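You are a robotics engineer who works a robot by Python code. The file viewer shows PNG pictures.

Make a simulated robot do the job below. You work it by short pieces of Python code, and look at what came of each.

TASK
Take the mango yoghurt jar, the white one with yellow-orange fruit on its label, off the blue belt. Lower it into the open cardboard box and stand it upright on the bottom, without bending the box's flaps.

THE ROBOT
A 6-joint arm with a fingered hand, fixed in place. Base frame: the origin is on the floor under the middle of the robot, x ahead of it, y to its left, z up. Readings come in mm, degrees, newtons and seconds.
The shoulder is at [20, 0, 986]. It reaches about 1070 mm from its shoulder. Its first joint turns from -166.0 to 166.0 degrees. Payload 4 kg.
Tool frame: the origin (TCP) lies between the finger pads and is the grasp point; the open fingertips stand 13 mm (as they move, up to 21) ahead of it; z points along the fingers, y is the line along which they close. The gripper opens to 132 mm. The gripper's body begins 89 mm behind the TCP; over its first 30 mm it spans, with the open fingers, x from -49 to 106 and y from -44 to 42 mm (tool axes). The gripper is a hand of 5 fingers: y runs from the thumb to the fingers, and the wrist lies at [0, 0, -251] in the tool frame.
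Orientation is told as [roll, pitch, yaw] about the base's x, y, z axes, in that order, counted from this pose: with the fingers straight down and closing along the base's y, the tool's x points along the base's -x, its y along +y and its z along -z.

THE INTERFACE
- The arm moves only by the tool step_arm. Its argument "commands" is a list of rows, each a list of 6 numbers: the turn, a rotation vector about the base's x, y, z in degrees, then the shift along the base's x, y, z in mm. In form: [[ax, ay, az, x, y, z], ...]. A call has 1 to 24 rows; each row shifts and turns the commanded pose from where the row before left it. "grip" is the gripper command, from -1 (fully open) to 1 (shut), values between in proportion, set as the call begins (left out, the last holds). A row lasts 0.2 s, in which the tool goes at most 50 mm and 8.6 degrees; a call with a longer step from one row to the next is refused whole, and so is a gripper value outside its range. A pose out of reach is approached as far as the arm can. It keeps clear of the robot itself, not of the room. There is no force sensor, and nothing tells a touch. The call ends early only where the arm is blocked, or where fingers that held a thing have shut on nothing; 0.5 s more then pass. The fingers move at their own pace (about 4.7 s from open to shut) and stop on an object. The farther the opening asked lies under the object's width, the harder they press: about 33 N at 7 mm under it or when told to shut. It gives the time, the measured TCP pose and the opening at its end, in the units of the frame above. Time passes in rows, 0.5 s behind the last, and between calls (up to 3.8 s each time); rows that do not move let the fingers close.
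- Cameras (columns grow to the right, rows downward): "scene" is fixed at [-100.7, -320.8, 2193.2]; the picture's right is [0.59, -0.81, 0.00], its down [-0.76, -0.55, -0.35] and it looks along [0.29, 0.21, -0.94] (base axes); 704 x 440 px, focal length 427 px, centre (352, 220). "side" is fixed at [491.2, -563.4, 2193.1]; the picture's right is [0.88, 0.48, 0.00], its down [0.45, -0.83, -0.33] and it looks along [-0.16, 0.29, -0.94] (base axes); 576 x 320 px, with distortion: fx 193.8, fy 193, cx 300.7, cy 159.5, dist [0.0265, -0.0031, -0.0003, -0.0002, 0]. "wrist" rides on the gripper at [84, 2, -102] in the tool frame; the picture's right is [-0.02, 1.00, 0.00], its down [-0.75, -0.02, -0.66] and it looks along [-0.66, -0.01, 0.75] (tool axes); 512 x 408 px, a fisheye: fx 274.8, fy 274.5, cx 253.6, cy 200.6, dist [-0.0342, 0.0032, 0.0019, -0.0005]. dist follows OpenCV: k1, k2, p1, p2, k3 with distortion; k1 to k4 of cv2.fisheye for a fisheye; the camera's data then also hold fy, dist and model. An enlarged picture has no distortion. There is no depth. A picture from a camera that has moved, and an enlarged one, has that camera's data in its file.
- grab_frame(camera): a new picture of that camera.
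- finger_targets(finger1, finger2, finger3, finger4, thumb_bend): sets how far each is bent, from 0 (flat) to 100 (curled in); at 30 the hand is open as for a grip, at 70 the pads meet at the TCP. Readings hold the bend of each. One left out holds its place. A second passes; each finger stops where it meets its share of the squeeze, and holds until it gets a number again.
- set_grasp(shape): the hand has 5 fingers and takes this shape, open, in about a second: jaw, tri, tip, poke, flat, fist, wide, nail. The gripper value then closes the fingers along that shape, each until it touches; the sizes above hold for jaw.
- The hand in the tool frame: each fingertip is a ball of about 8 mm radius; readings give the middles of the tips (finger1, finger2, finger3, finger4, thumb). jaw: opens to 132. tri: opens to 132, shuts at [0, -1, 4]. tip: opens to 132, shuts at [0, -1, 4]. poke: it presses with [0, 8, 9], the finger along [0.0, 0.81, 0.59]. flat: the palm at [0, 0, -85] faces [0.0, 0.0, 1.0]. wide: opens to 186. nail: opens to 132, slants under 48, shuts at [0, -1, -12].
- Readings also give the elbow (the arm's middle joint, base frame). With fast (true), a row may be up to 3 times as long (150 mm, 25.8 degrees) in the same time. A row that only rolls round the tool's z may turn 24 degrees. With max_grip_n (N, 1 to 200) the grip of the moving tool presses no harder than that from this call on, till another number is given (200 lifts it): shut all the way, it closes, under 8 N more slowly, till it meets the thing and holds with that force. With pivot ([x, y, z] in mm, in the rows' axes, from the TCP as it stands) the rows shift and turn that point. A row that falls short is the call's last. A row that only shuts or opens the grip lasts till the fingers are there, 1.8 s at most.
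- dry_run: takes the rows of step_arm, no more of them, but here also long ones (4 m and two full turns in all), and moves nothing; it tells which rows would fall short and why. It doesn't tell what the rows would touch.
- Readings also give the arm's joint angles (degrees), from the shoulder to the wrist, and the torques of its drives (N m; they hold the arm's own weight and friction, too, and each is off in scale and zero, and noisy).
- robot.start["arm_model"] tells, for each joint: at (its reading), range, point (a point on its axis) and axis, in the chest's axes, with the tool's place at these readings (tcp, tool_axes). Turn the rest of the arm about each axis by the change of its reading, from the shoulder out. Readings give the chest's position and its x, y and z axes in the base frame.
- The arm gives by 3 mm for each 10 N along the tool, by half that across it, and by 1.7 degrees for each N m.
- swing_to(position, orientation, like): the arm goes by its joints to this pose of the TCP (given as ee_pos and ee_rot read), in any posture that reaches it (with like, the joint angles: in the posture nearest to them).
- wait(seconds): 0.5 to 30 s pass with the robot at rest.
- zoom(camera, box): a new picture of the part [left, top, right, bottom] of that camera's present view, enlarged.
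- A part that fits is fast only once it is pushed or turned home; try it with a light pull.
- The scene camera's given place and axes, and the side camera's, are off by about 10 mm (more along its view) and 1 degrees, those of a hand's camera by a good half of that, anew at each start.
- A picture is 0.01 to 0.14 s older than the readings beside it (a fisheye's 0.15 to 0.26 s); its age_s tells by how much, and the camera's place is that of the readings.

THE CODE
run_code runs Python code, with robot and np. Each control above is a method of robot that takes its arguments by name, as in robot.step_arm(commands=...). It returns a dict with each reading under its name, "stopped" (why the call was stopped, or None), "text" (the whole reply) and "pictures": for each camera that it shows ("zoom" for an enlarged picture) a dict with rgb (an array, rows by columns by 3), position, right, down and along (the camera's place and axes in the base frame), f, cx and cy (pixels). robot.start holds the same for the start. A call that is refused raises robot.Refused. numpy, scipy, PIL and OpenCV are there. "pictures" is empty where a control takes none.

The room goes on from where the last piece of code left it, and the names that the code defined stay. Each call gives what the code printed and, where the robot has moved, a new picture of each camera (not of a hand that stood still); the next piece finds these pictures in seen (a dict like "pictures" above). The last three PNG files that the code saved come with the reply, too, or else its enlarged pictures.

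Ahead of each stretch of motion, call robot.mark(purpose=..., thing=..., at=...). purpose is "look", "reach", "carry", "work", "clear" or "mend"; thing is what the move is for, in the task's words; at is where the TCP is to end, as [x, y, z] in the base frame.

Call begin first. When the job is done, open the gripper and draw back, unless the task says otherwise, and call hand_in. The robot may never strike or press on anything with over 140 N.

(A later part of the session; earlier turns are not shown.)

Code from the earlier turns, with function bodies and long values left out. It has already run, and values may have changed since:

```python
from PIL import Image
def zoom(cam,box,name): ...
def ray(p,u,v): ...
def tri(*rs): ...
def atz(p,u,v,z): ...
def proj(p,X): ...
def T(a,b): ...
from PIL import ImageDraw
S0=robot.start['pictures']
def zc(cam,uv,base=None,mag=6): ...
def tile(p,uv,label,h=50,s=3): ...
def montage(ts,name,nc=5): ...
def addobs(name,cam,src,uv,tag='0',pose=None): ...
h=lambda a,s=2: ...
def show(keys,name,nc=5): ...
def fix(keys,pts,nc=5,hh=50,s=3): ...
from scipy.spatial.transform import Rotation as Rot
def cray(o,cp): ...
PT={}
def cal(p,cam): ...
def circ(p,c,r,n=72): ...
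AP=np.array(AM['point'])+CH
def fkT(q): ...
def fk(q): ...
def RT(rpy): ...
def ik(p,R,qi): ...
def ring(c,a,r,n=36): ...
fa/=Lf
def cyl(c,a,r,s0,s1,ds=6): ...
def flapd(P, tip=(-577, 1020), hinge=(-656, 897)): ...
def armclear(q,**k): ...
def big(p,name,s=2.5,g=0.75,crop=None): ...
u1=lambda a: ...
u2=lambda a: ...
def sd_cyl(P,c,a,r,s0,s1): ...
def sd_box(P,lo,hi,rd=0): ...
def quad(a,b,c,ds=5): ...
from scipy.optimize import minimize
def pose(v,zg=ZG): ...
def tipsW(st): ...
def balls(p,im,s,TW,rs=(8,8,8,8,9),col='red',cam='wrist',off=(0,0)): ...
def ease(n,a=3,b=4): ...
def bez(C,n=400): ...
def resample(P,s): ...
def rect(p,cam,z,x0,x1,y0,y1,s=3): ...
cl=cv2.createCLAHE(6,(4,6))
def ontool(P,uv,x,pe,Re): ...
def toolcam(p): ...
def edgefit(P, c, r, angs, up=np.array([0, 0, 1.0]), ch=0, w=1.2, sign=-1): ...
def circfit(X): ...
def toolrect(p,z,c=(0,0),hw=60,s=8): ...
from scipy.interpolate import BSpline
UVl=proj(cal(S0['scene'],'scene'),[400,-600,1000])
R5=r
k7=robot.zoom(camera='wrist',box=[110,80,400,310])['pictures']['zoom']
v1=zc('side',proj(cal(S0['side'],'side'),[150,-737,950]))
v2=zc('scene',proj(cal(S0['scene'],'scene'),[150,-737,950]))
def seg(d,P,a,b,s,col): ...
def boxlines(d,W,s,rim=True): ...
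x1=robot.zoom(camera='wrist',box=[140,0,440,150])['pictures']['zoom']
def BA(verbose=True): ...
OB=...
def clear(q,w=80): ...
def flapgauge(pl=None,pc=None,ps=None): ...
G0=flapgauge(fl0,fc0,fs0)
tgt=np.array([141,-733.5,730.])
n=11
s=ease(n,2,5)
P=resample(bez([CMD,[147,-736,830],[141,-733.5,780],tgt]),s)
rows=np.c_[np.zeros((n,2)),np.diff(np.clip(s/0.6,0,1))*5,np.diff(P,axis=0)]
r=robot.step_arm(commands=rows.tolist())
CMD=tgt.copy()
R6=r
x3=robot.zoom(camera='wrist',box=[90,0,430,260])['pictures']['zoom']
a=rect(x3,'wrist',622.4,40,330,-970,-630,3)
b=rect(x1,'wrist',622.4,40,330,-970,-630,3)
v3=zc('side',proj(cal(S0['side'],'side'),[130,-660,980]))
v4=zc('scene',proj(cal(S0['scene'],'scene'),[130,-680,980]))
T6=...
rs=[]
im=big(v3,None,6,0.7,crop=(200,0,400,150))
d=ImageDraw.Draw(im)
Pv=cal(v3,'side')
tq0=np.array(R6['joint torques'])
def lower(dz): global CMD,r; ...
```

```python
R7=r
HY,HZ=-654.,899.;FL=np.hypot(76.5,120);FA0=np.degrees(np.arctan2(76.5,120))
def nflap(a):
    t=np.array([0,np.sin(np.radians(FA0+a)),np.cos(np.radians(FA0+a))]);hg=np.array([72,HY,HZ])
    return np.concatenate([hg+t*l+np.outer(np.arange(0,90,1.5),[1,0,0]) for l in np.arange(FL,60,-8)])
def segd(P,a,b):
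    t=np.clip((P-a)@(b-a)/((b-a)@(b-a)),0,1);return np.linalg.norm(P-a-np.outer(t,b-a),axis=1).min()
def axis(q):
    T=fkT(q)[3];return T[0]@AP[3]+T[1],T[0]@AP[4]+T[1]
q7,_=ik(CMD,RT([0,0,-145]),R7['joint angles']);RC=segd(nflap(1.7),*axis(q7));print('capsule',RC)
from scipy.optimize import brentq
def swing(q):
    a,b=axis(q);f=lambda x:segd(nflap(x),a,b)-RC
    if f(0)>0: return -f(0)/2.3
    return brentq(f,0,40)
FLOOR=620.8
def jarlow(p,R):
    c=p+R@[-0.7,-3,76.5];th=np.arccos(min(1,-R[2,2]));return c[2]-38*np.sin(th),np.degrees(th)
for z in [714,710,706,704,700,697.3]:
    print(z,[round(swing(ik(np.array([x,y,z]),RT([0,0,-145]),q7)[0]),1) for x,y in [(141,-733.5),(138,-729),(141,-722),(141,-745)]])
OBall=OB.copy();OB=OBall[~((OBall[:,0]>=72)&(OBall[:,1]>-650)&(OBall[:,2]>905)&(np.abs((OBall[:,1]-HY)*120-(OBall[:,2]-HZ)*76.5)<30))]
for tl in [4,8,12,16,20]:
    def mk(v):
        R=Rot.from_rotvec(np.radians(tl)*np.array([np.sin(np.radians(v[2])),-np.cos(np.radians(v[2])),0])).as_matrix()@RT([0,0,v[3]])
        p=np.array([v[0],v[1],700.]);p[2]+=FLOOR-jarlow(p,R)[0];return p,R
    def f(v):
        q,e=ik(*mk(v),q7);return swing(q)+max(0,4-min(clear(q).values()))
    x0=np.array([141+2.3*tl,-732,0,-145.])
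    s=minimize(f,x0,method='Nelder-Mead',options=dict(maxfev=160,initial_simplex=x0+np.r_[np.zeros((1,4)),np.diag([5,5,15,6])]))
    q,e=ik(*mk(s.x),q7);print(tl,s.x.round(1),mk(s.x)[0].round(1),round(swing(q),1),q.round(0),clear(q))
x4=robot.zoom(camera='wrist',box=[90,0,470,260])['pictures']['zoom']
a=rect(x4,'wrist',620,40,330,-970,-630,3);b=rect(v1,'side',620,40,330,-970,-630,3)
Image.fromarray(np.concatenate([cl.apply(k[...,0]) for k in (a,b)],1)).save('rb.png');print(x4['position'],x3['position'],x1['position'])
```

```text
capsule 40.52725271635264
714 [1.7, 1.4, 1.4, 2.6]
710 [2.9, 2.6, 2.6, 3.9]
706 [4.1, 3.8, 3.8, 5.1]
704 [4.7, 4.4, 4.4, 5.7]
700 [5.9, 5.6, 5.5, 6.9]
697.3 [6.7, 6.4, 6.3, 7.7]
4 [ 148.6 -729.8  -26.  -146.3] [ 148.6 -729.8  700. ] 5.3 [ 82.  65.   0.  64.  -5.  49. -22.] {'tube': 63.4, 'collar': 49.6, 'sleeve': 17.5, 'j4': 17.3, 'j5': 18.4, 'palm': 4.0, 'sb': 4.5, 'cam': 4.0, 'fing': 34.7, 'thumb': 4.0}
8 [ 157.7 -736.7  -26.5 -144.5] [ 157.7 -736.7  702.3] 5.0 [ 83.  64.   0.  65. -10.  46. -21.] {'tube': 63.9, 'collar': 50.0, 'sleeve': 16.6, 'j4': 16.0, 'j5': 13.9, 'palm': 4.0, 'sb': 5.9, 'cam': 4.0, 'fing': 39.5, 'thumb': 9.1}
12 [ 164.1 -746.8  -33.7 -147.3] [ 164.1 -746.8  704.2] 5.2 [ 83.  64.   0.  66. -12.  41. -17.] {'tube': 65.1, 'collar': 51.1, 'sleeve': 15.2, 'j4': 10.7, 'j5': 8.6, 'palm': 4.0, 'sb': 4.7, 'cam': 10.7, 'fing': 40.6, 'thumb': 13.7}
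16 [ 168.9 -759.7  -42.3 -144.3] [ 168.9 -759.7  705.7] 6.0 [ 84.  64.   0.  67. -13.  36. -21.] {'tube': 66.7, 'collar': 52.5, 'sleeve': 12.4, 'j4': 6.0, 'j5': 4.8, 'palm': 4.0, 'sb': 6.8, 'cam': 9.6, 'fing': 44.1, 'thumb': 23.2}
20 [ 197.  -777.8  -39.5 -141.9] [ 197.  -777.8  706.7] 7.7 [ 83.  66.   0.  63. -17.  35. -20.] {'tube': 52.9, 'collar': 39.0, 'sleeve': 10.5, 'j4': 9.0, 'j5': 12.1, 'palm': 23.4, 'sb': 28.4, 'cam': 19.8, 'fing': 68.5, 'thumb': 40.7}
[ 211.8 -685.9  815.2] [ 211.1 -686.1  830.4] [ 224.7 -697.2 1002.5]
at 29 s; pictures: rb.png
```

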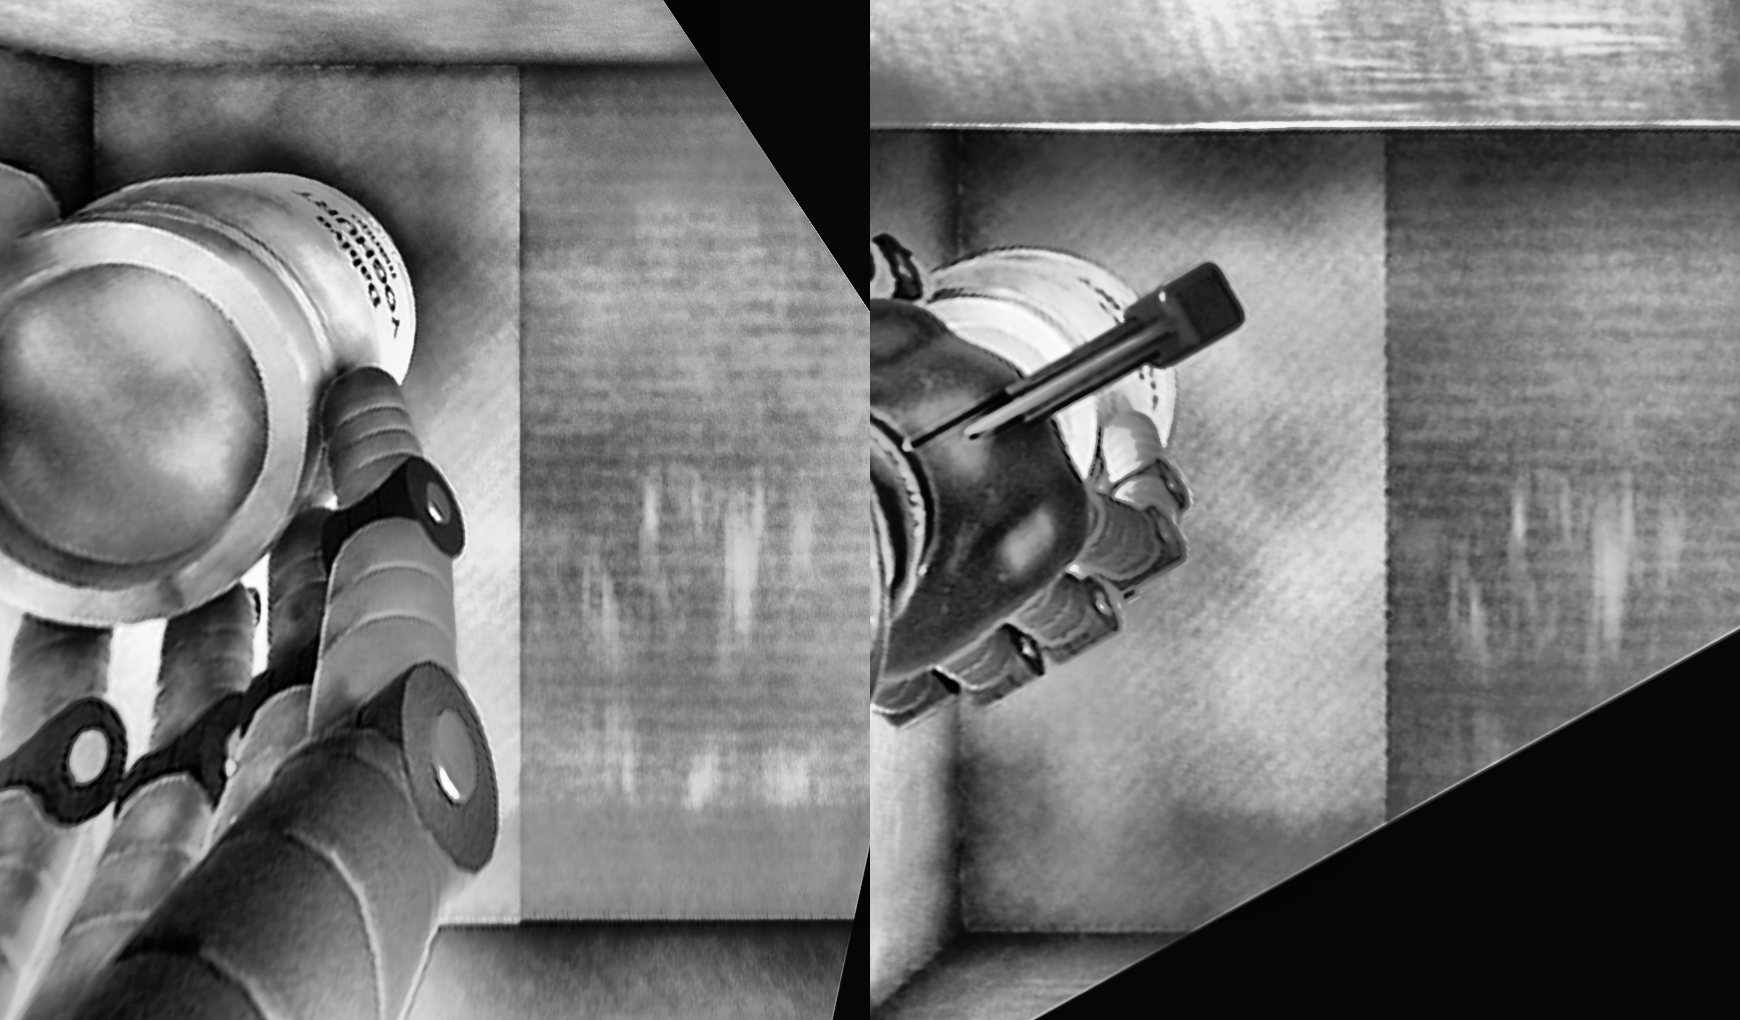

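```python
def flapgauge2():
    pl=zc('scene',UVl);a=rect(pl,'scene',1018,330,470,-590,-552,5).astype(float);g=((a[...,0]-a[...,2])/(a[...,0]+a[...,2]+1)).mean(1)
    i=np.argmax(g>0.14);t=i-1+(0.14-g[i-1])/(g[i]-g[i-1]+1e-9);d=-552-t/5-G0[2]
    return round(d,2),round(np.degrees(d/0.95/142),2)
def jarz(p):
    # far outer edge of the jar's top, as seen on the tool plane z=-1.3
    im=np.array(toolrect(p,-1.3,(-0.7,-3),s=6)).astype(float);g=im[500:620,345:356,2].mean(1)
    m=(g[-10:].mean()+g.max())/2;i=np.where(g>m)[0][-1];return (500+i+(g[i]-m)/(g[i]-g[i+1])-360)/6
def wz(): return robot.zoom(camera='wrist',box=[110,80,400,310])['pictures']['zoom']
k8=wz();E0=jarz(k8);print(E0,jarz(k7),flapgauge2())
def slid(p): return round(105.5*((86.8+E0)/(86.8+jarz(p))-1),2)
dl=np.array([139.5,-729,705])-CMD
robot.mark(purpose='carry',thing='mango yoghurt jar',at=(CMD+dl).tolist())
r=robot.step_arm(commands=[[0,0,0]+list(dl*f) for f in (.25,.3,.27,.18)],max_grip_n=7);CMD=CMD+dl
print(r['text']);print(flapgauge2());k9=wz();print('slid',slid(k9))
montage([toolrect(k8,-1.3,(-0.7,-3),s=6),toolrect(k9,-1.3,(-0.7,-3),s=6)],'tr.png',2)
```

```text
36.2502427184466 36.68609295570079 (np.float64(4.01), np.float64(1.7))
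time: 30.4
ee_pos: [140.1, -729.1, 703.5]
ee_rot: [0.2, 0.2, -145.0]
gripper_width: 58.5
shape: jaw
bend: [61.0, 51.0, 51.0, 60.0, 48.0]
fingertips: [[35.6, 22.9, 5.8], [11.7, 39.4, 6.1], [-12.1, 39.2, 6.6], [-34.9, 23.7, 6.0], [-0.1, -46.7, 3.0]]
joint angles: [80.8, 65.2, 0.0, 61.9, -0.3, 52.8, -25.5]
joint torques: [-3.91, -38.27, -2.3, -9.61, -0.28, -0.3, 0.25]
elbow: [89.1, -424.0, 1140.3]
joints allow a turn about the tool's z of: [190.0, -140.0]
chest position: [-1.4, 1.4, 986.1]
chest axes: [[1.0, 0.0, 0.0], [0.0, 1.0, 0.0], [0.0, 0.0, 1.0]]
(np.float64(9.41), np.float64(4.0))
slid 0.17
at 30 s; pictures: scene, wrist, side, tr.png
```

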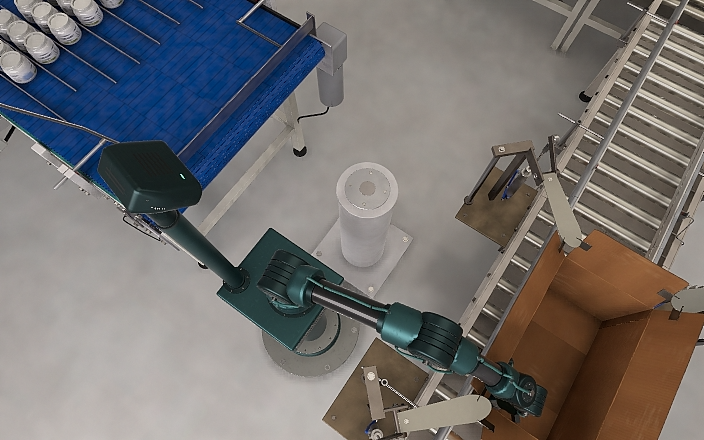

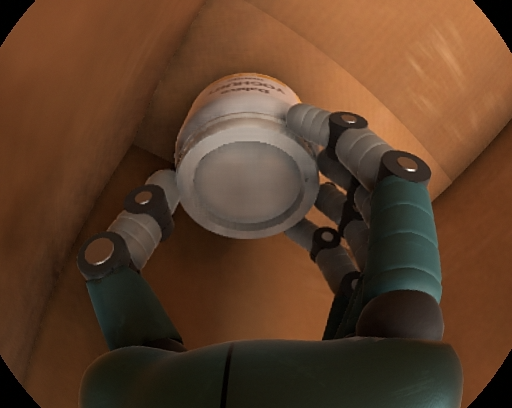

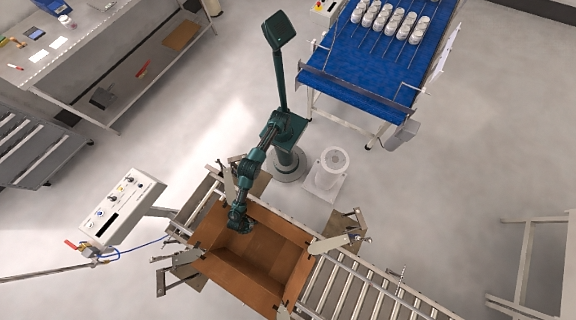

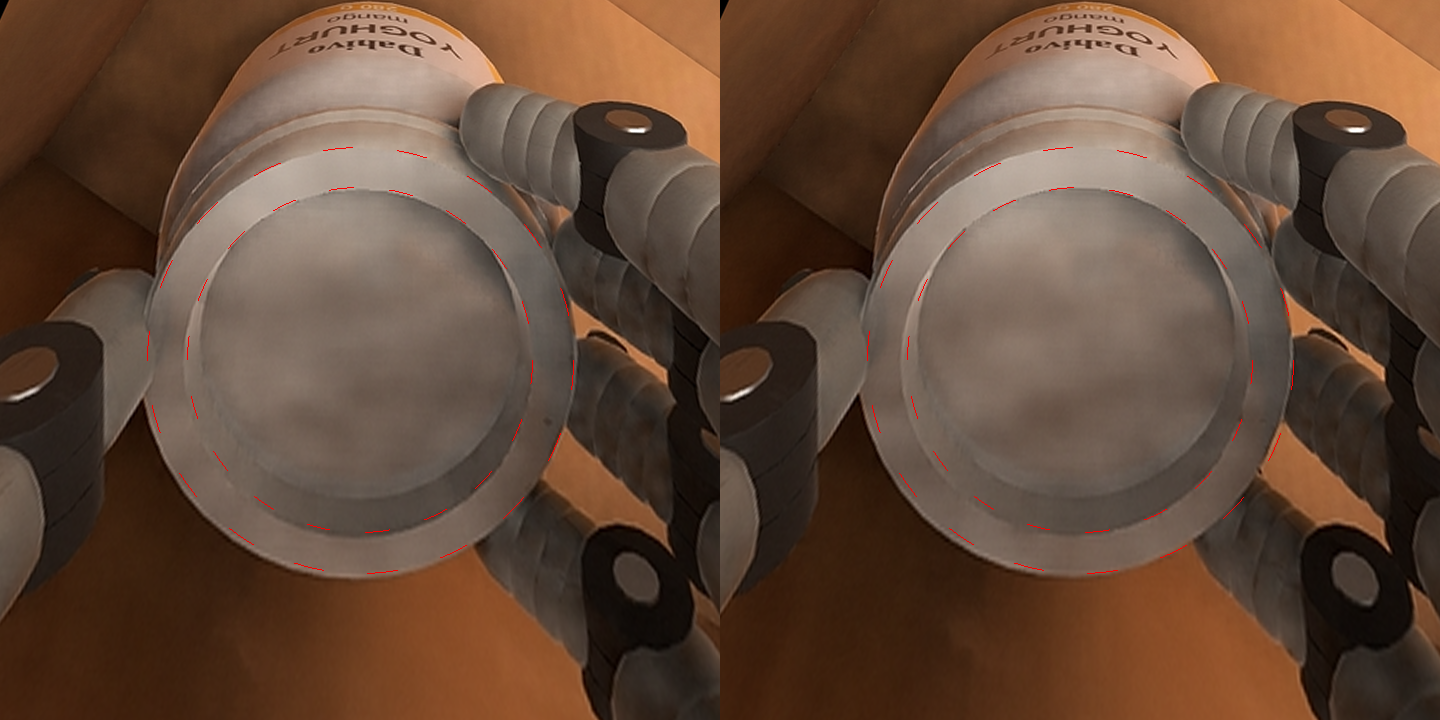

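```python
for i,F in enumerate([4,2.8,2.1,1.6,1.25,1.0]):
    rows=[[0,0,0,0,0,-0.75]]*2 if i==0 else [[0]*6]
    r=robot.step_arm(commands=rows,max_grip_n=F);CMD=CMD+np.sum(rows,0)[3:]
    k10=wz();sl=slid(k10);print(F,r['time'],r['ee_pos'],r['gripper_width'],r['fingertips'],'slid',sl,r['stopped'])
    if abs(sl)>2 or r['stopped']: break
print(flapgauge2())
montage([toolrect(k9,-1.3,(-0.7,-3),s=6),toolrect(k10,-1.3,(-0.7,-3),s=6)],'tr.png',2)
v5=zc('side',proj(cal(S0['side'],'side'),[140,-730,700]));big(v5,'v1.png',5,0.7,crop=(170,60,400,260))
```

```text
4 31.1 [140.4, -729.4, 703.9] 58.8 [[35.6, 22.9, 5.8], [11.7, 39.4, 6.1], [-12.1, 39.2, 6.6], [-34.9, 23.7, 6.0], [0.1, -48.7, 2.9]] slid 0.3 None
2.8 31.8 [140.4, -729.4, 703.9] 59.2 [[35.6, 22.9, 5.8], [11.6, 38.8, 4.6], [-11.1, 38.6, 5.2], [-35.5, 23.8, 4.9], [0.1, -48.7, 2.9]] slid 0.03 None
2.1 32.2 [140.4, -729.4, 703.9] 60.1 [[35.6, 22.9, 5.8], [12.4, 39.0, 6.5], [-11.1, 38.6, 5.2], [-35.5, 23.8, 4.9], [0.1, -48.7, 2.9]] slid 0.05 None
1.6 32.9 [140.4, -729.4, 703.9] 60.0 [[35.6, 22.9, 5.8], [12.4, 39.0, 6.5], [-11.1, 38.6, 5.2], [-35.5, 23.8, 4.9], [0.1, -48.7, 2.9]] slid 0.04 None
1.25 33.3 [140.4, -729.4, 703.9] 60.5 [[34.5, 22.7, 4.7], [12.4, 39.0, 6.5], [-11.1, 38.6, 5.2], [-35.1, 24.3, 6.3], [0.1, -48.7, 2.9]] slid 0.06 None
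1.0 33.7 [140.4, -729.4, 703.9] 60.0 [[35.8, 23.2, 5.6], [12.4, 39.0, 6.5], [-11.1, 38.6, 5.2], [-35.1, 24.3, 6.3], [0.1, -48.7, 2.9]] slid 0.43 None
(np.float64(10.21), np.float64(4.34))
at 34 s; pictures: scene, wrist, side, tr.png, v1.png
```

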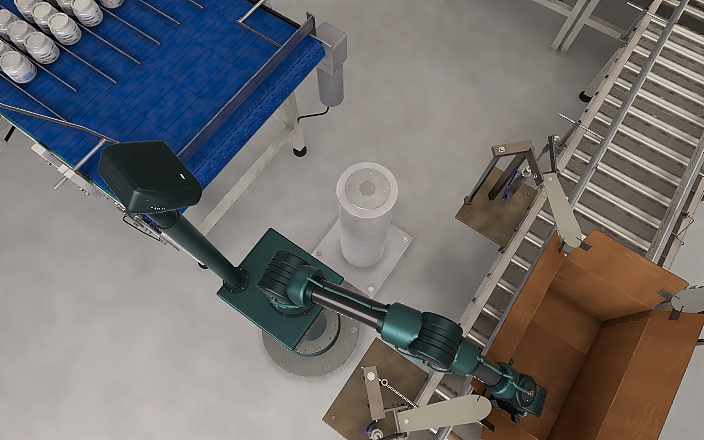

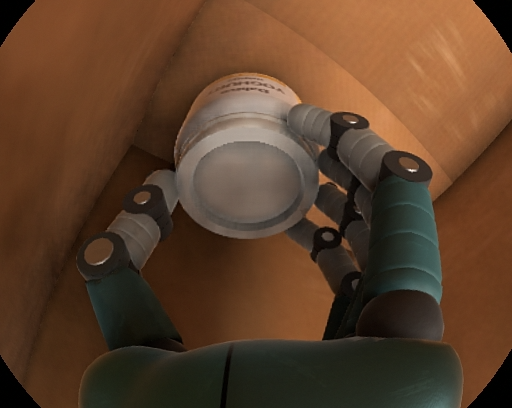

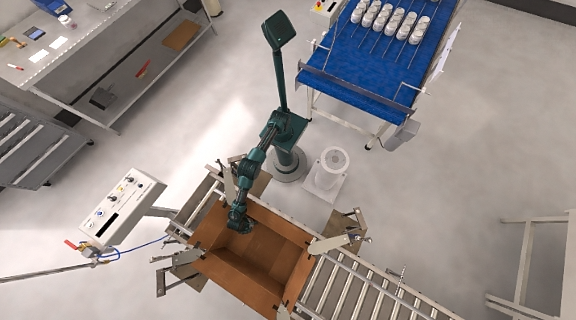

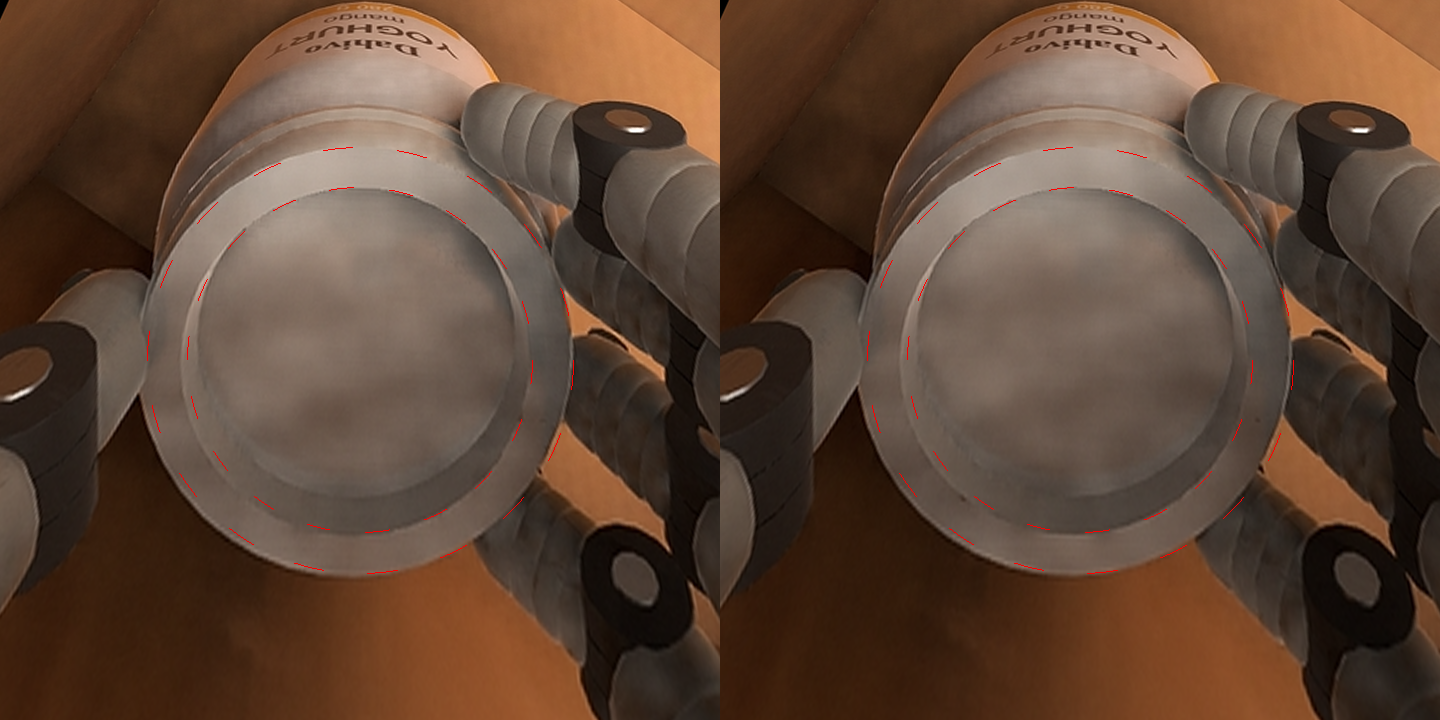

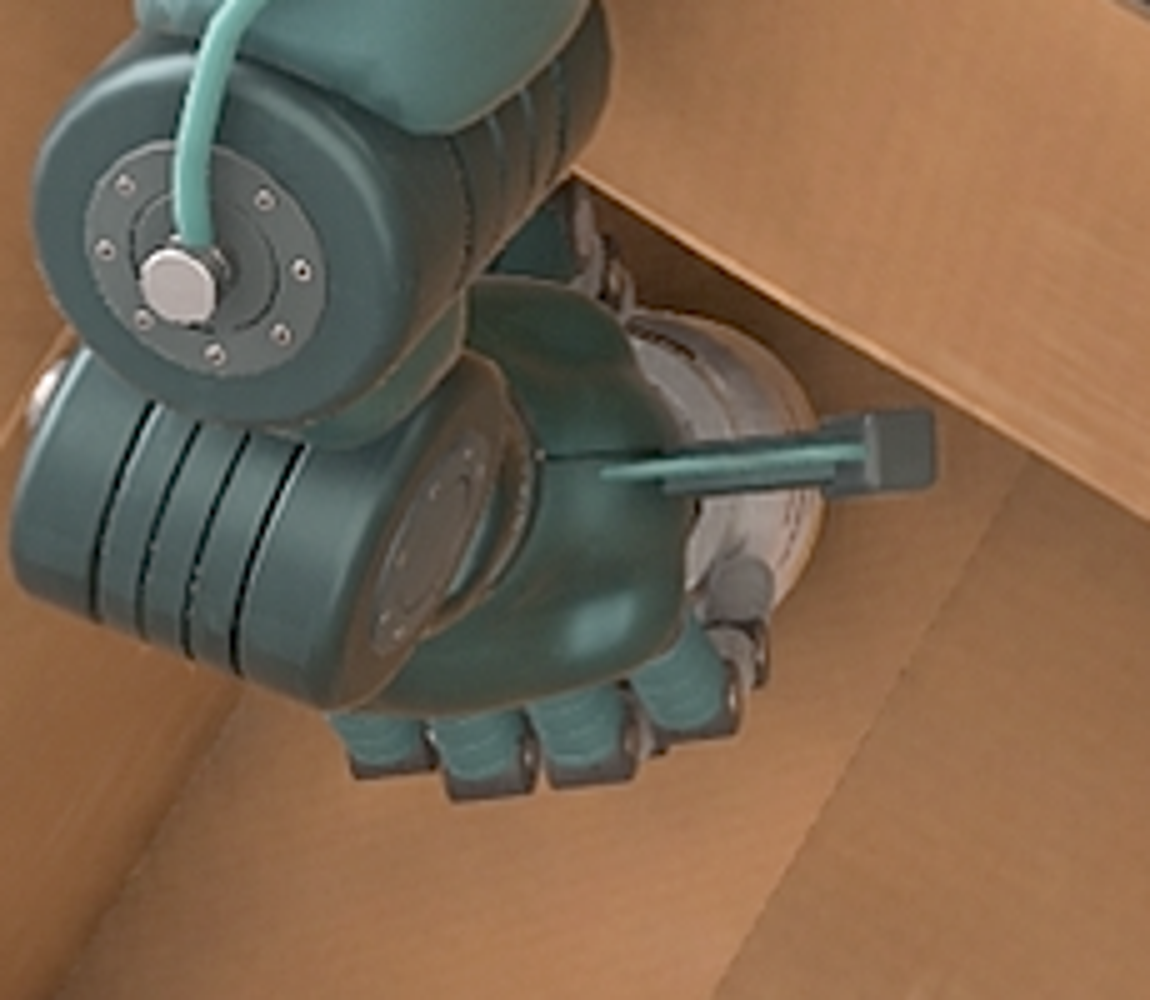

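```python
r=robot.finger_targets(finger1=54,finger4=54)
print(r['text'])
k11=wz()
print(flapgauge2())
montage([toolrect(k11,-1.3,(-0.7,-4),s=6),toolrect(k11,5.7,(-0.7,-4),s=6)],'tr.png',2)
v6=zc('side',proj(cal(S0['side'],'side'),[140,-730,700]));big(v6,'v1.png',5,0.7,crop=(170,60,400,260))
```

```text
time: 34.6
ee_pos: [140.4, -729.4, 703.9]
ee_rot: [0.2, 0.1, -145.0]
gripper_width: 66.1
shape: fingers
bend: [60.0, 51.0, 51.0, 59.0, 48.0]
fingertips: [[35.0, 25.4, 5.8], [12.4, 39.0, 6.5], [-11.1, 38.6, 5.2], [-34.0, 26.4, 5.9], [0.1, -48.7, 2.9]]
joint angles: [80.8, 65.3, 0.0, 61.9, -0.3, 52.7, -25.5]
joint torques: [-3.01, -37.79, -2.2, -9.98, -0.37, -0.21, 0.33]
elbow: [87.6, -423.1, 1141.0]
chest position: [-1.4, 1.4, 986.1]
chest axes: [[1.0, 0.0, 0.0], [0.0, 1.0, 0.0], [0.0, 0.0, 1.0]]
(np.float64(10.21), np.float64(4.33))
at 35 s; pictures: scene, wrist, side, tr.png, v1.png
```

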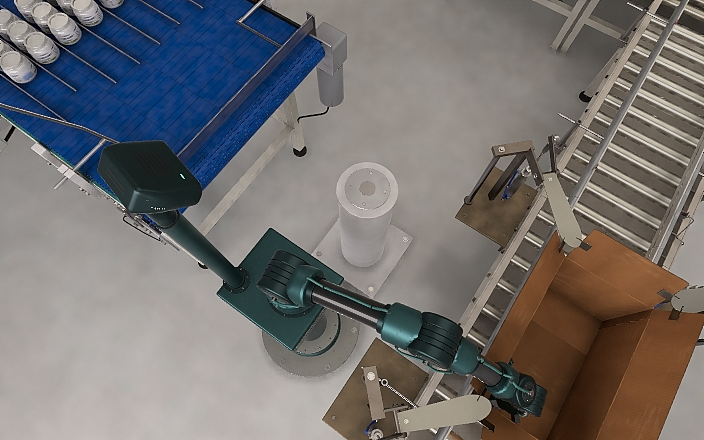

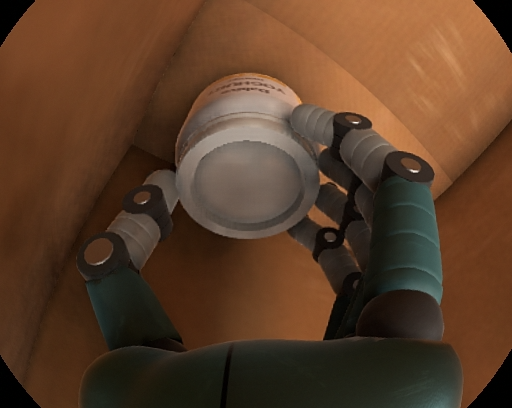

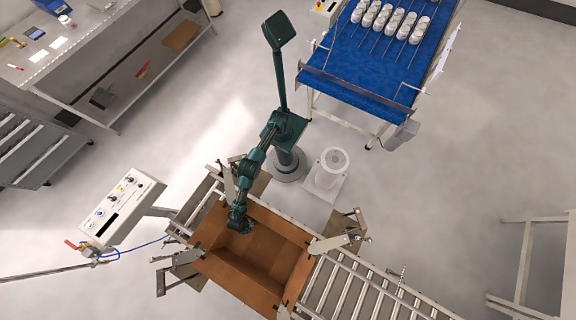

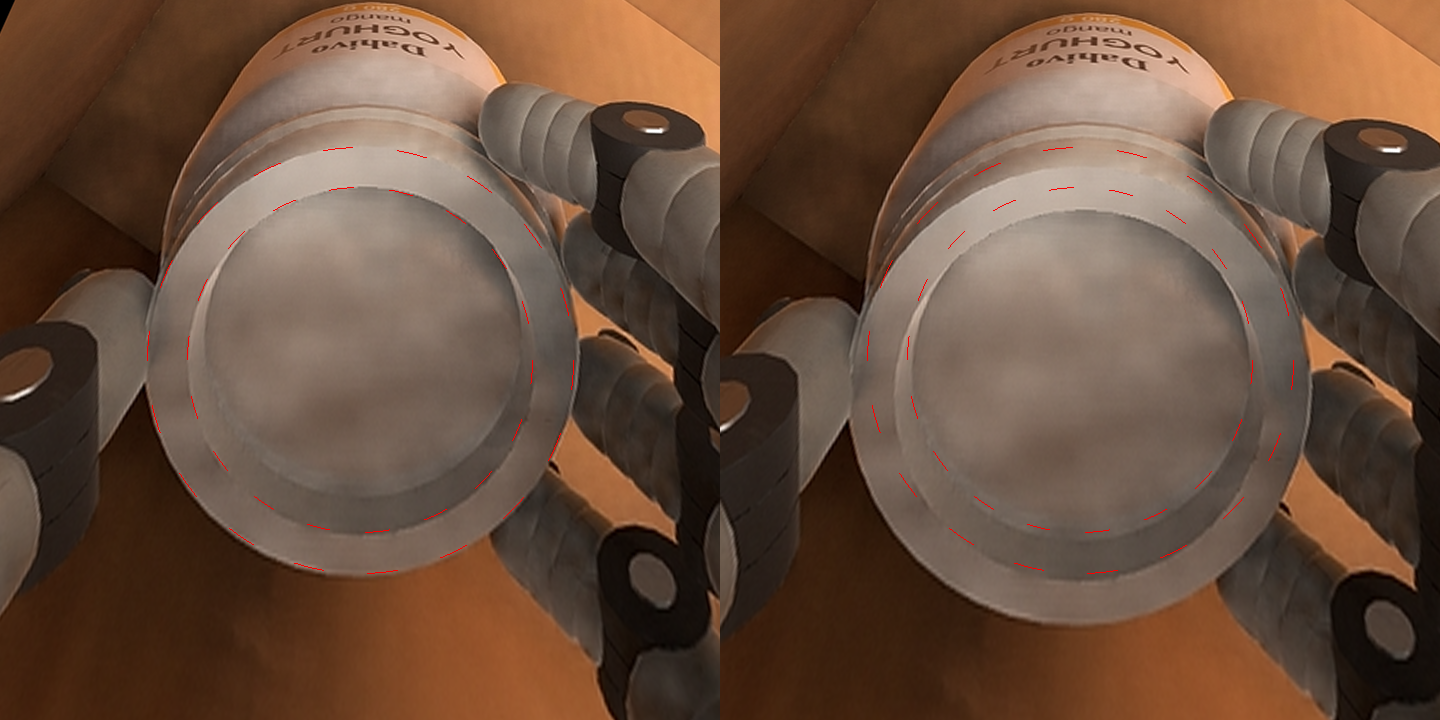

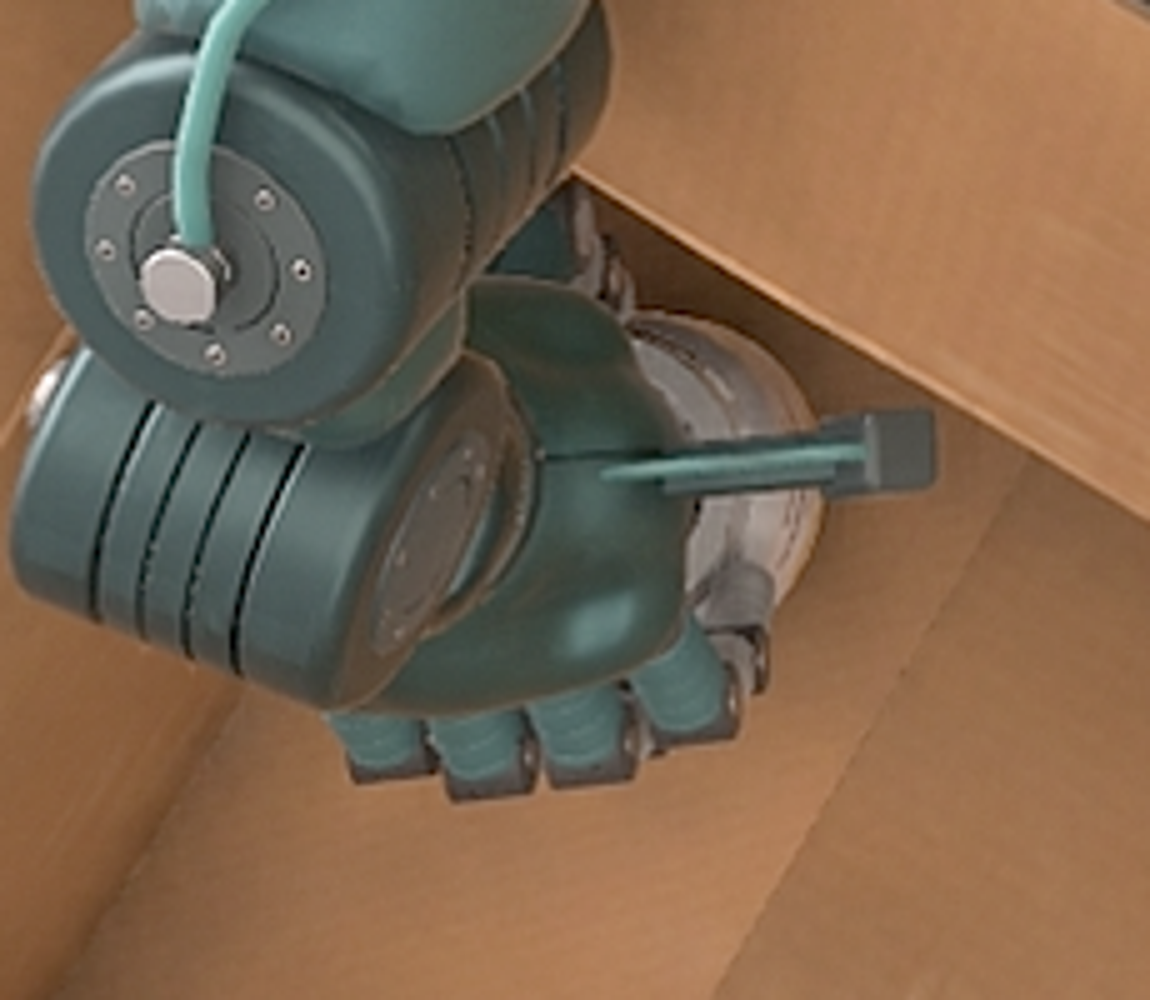

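```python
robot.mark(purpose='clear',thing='mango yoghurt jar',at=CMD.tolist())
r=robot.finger_targets(finger2=47,finger3=47,thumb_bend=46)
print(r['text'])
k12=wz()
print(flapgauge2())
montage([toolrect(k12,-1.3,(-0.7,-4),s=6),toolrect(k12,5.7,(-0.7,-4),s=6)],'tr.png',2)
v6=zc('side',proj(cal(S0['side'],'side'),[140,-730,700]));big(v6,'v1.png',5,0.7,crop=(170,60,400,260))
```

```text
time: 35.9
ee_pos: [140.1, -729.2, 703.2]
ee_rot: [0.2, 0.1, -145.0]
gripper_width: 69.7
shape: fingers
bend: [58.0, 48.0, 48.0, 58.0, 47.0]
fingertips: [[34.3, 27.3, 6.1], [11.9, 42.9, 6.4], [-12.4, 44.0, 5.2], [-35.0, 27.9, 6.3], [-0.1, -50.0, 2.5]]
joint angles: [80.8, 65.4, 0.0, 61.9, -0.3, 52.7, -25.5]
joint torques: [-3.63, -37.89, -1.11, -10.37, -0.32, -0.13, 0.26]
elbow: [90.4, -425.0, 1136.9]
chest position: [-1.4, 1.4, 986.1]
chest axes: [[1.0, 0.0, 0.0], [0.0, 1.0, 0.0], [0.0, 0.0, 1.0]]
(np.float64(10.81), np.float64(4.59))
at 36 s; pictures: scene, wrist, side, tr.png, v1.png
```

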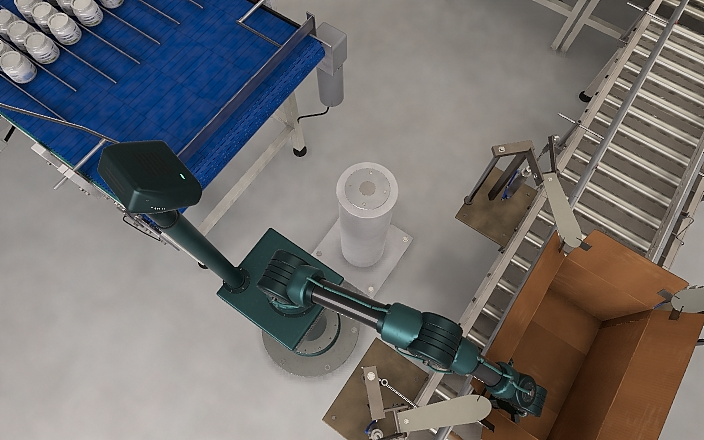

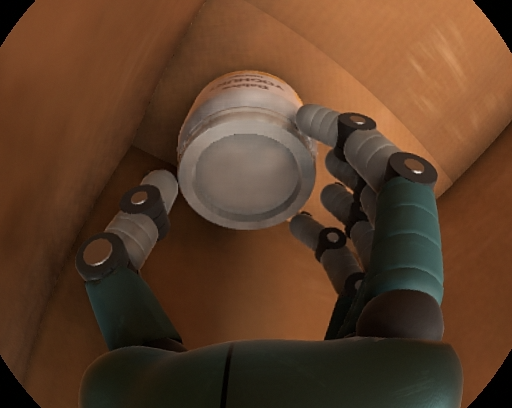

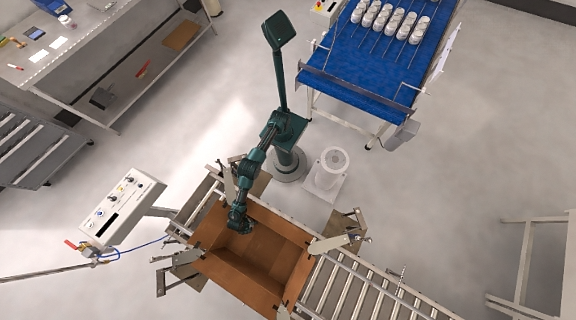

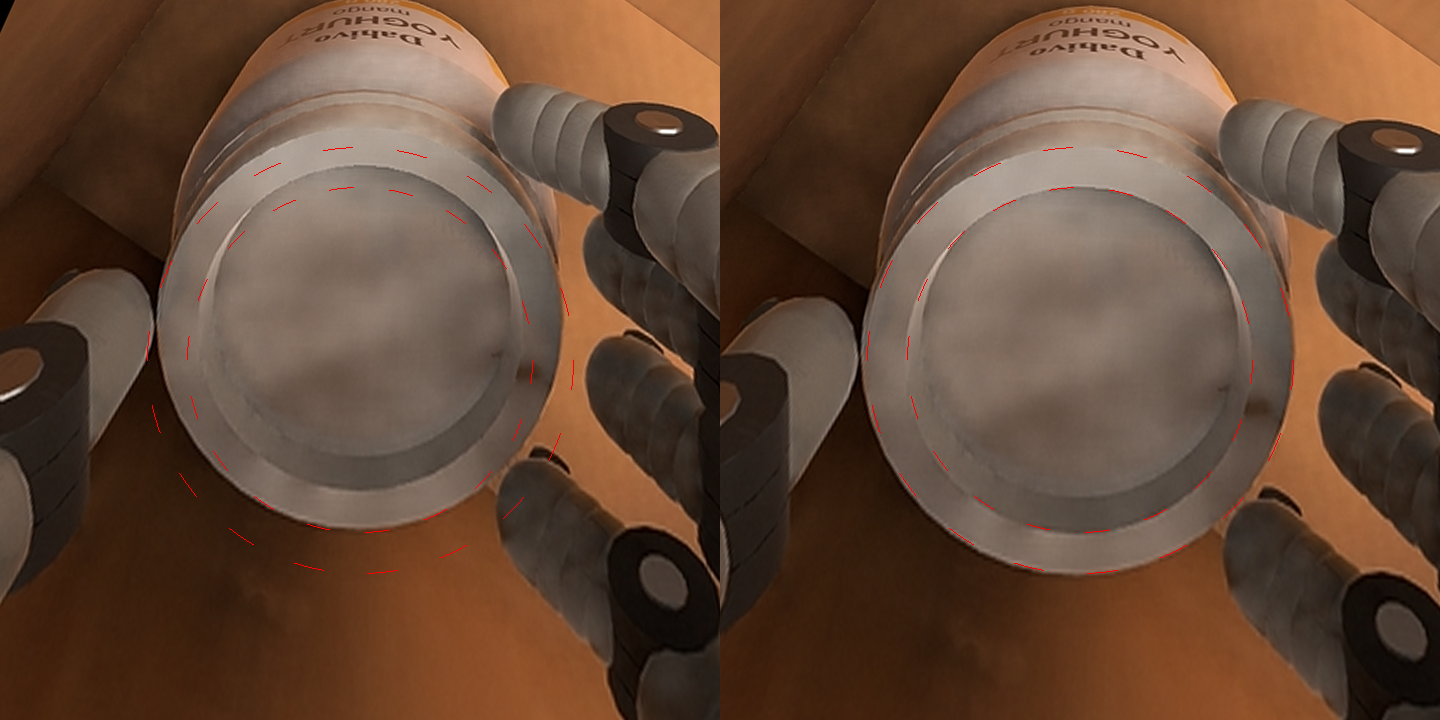

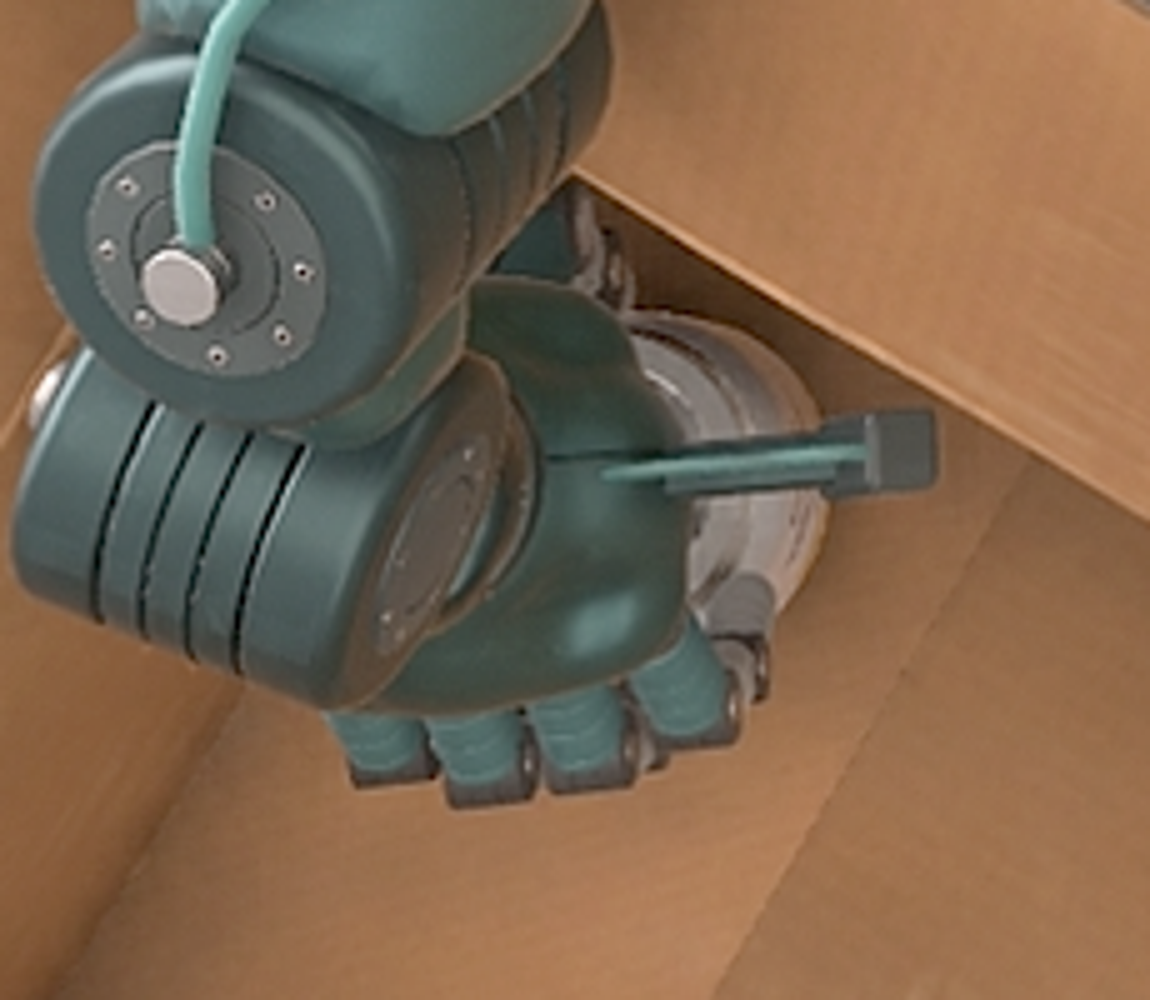

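```python
C=np.array([CMD,CMD+[0,0,45],[158,-748,800],[175,-748,930],[195,-715,1050],[240,-610,1160]])
kn=np.r_[[0]*3,np.linspace(0,1,len(C)-2),[1]*3];PP=BSpline(kn,C,3)(np.linspace(0,1,800))
n=19;s=ease(n,6,3);P=resample(PP,s);rows=np.c_[np.zeros((n,3)),np.diff(P,axis=0)]
OB=OBall;q=q7;ok=True
for i in range(n+1):
    q,e=ik(P[i],RT([0,0,-145]),q);c=clear(q);Pt=(OB-P[i])@RT([0,0,-145]);w=min(87,75+2*i)
    o=min(sd_box(Pt,(-13,-w,-90),(13,0,14)).min(),sd_box(Pt,(-47,0,-90),(47,w,14)).min(),c['cam'],c['sb'])
    print(i,P[i].round(),round(swing(q),1),round(o,1),round(q[3]),round(e,2));ok&=(o>3 and e<.1)
print(ok,np.linalg.norm(rows[:,3:],axis=1).max())
if ok:
    robot.mark(purpose='clear',thing='mango yoghurt jar',at=P[-1].tolist())
    r=robot.step_arm(commands=rows.tolist(),grip=-1,max_grip_n=200);CMD=P[-1].copy();print(r['text'])
    print(flapgauge2(),flapgauge()-G0)
    e3=robot.zoom(camera='side',box=[205,198,315,288])['pictures']['zoom'];big(e3,'e3.png',2.5,0.7)
    e4=robot.zoom(camera='scene',box=[440,200,704,440])['pictures']['zoom'];big(e4,'e4.png',2,0.7)
```

```text
0 [ 140. -729.  704.] 4.6 4.2 62 0.0
1 [ 140. -729.  709.] 3.1 3.7 62 0.0
2 [ 140. -729.  719.] 0.1 2.9 62 0.0
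3 [ 141. -730.  733.] -4.3 2.5 62 0.0
4 [ 144. -733.  753.] -10.0 2.7 60 0.0
5 [ 149. -738.  777.] -17.0 6.0 58 0.0
6 [ 156. -743.  806.] -25.2 9.5 55 0.0
7 [ 162. -746.  840.] -35.0 12.5 52 0.0
8 [ 168. -746.  875.] -45.1 12.6 49 0.0
9 [ 173. -744.  910.] -55.2 10.2 46 0.0
10 [ 178. -739.  944.] -65.3 21.9 44 0.0
11 [ 184. -731.  978.] -75.6 33.6 42 0.0
12 [ 190. -719. 1010.] -86.3 41.0 41 0.0
13 [ 198. -704. 1041.] -97.6 44.3 42 0.0
14 [ 207. -686. 1069.] -109.0 46.7 43 0.0
15 [ 216. -665. 1097.] -120.5 64.2 45 0.0
16 [ 225. -644. 1123.] -131.9 89.6 46 0.0
17 [ 233. -627. 1142.] -140.3 108.5 47 0.0
18 [ 238. -616. 1154.] -145.9 120.9 48 0.0
19 [ 240. -610. 1160.] -148.7 127.0 48 0.0
False 35.08606308593898
at 36 s; pictures: none, as the robot has not moved
```

```python
C[1]=CMD+[4,-9,45];PP=BSpline(kn,C,3)(np.linspace(0,1,800))
P=resample(PP,s);rows=np.c_[np.zeros((n,3)),np.diff(P,axis=0)]
q=q7;os_=[];sw=[]
for i in range(n+1):
    q,e=ik(P[i],RT([0,0,-145]),q);c=clear(q);Pt=(OB-P[i])@RT([0,0,-145]);w=min(87,75+2*i)
    os_.append(min(sd_box(Pt,(-13,-w,-90),(13,0,14)).min(),sd_box(Pt,(-47,0,-90),(47,w,14)).min(),c['cam'],c['sb']));sw.append(swing(q))
print(np.round(os_,1),np.round(sw[:4],1))
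if min(os_)>4:
    robot.mark(purpose='clear',thing='mango yoghurt jar',at=P[-1].tolist())
    r=robot.step_arm(commands=rows.tolist(),grip=-1,max_grip_n=200);CMD=P[-1].copy();print(r['text'])
    print(flapgauge2(),flapgauge()-G0)
    e3=robot.zoom(camera='side',box=[205,198,315,288])['pictures']['zoom'];big(e3,'e3.png',2.5,0.7)
    e4=robot.zoom(camera='scene',box=[440,200,704,440])['pictures']['zoom'];big(e4,'e4.png',2,0.7)
```

```text
[  4.2   4.5   4.8   6.    8.2  10.1  11.6  13.2  12.7  10.2  21.9  33.6  41.   44.3  46.7  64.2  89.6 108.5 120.9 127. ] [ 4.6  3.2  0.3 -3.9]
time: 40.3
ee_pos: [239.3, -608.6, 1160.3]
ee_rot: [0.2, 0.1, -145.0]
gripper_width: 132.0
shape: jaw
bend: [30.0, 30.0, 30.0, 30.0, 24.0]
fingertips: [[34.7, 74.3, 5.3], [12.1, 74.0, 5.0], [-12.5, 73.7, 4.9], [-34.9, 73.9, 6.4], [-0.9, -77.4, 3.3]]
joint angles: [70.1, 35.3, 0.0, 48.7, 1.7, 95.8, -16.7]
joint torques: [-3.94, -29.12, -1.96, -11.12, -0.11, -0.11, 0.29]
elbow: [119.6, -277.7, 1333.6]
joints allow a turn about the tool's z of: [190.0, -160.0]
chest position: [-1.4, 1.4, 986.1]
chest axes: [[1.0, 0.0, 0.0], [0.0, 1.0, 0.0], [0.0, 0.0, 1.0]]
(np.float64(20.6), np.float64(8.75)) [10.87622009 10.62866285 17.54084473 -0.06624653]
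at 40 s; pictures: scene, wrist, side, e3.png, e4.png
```

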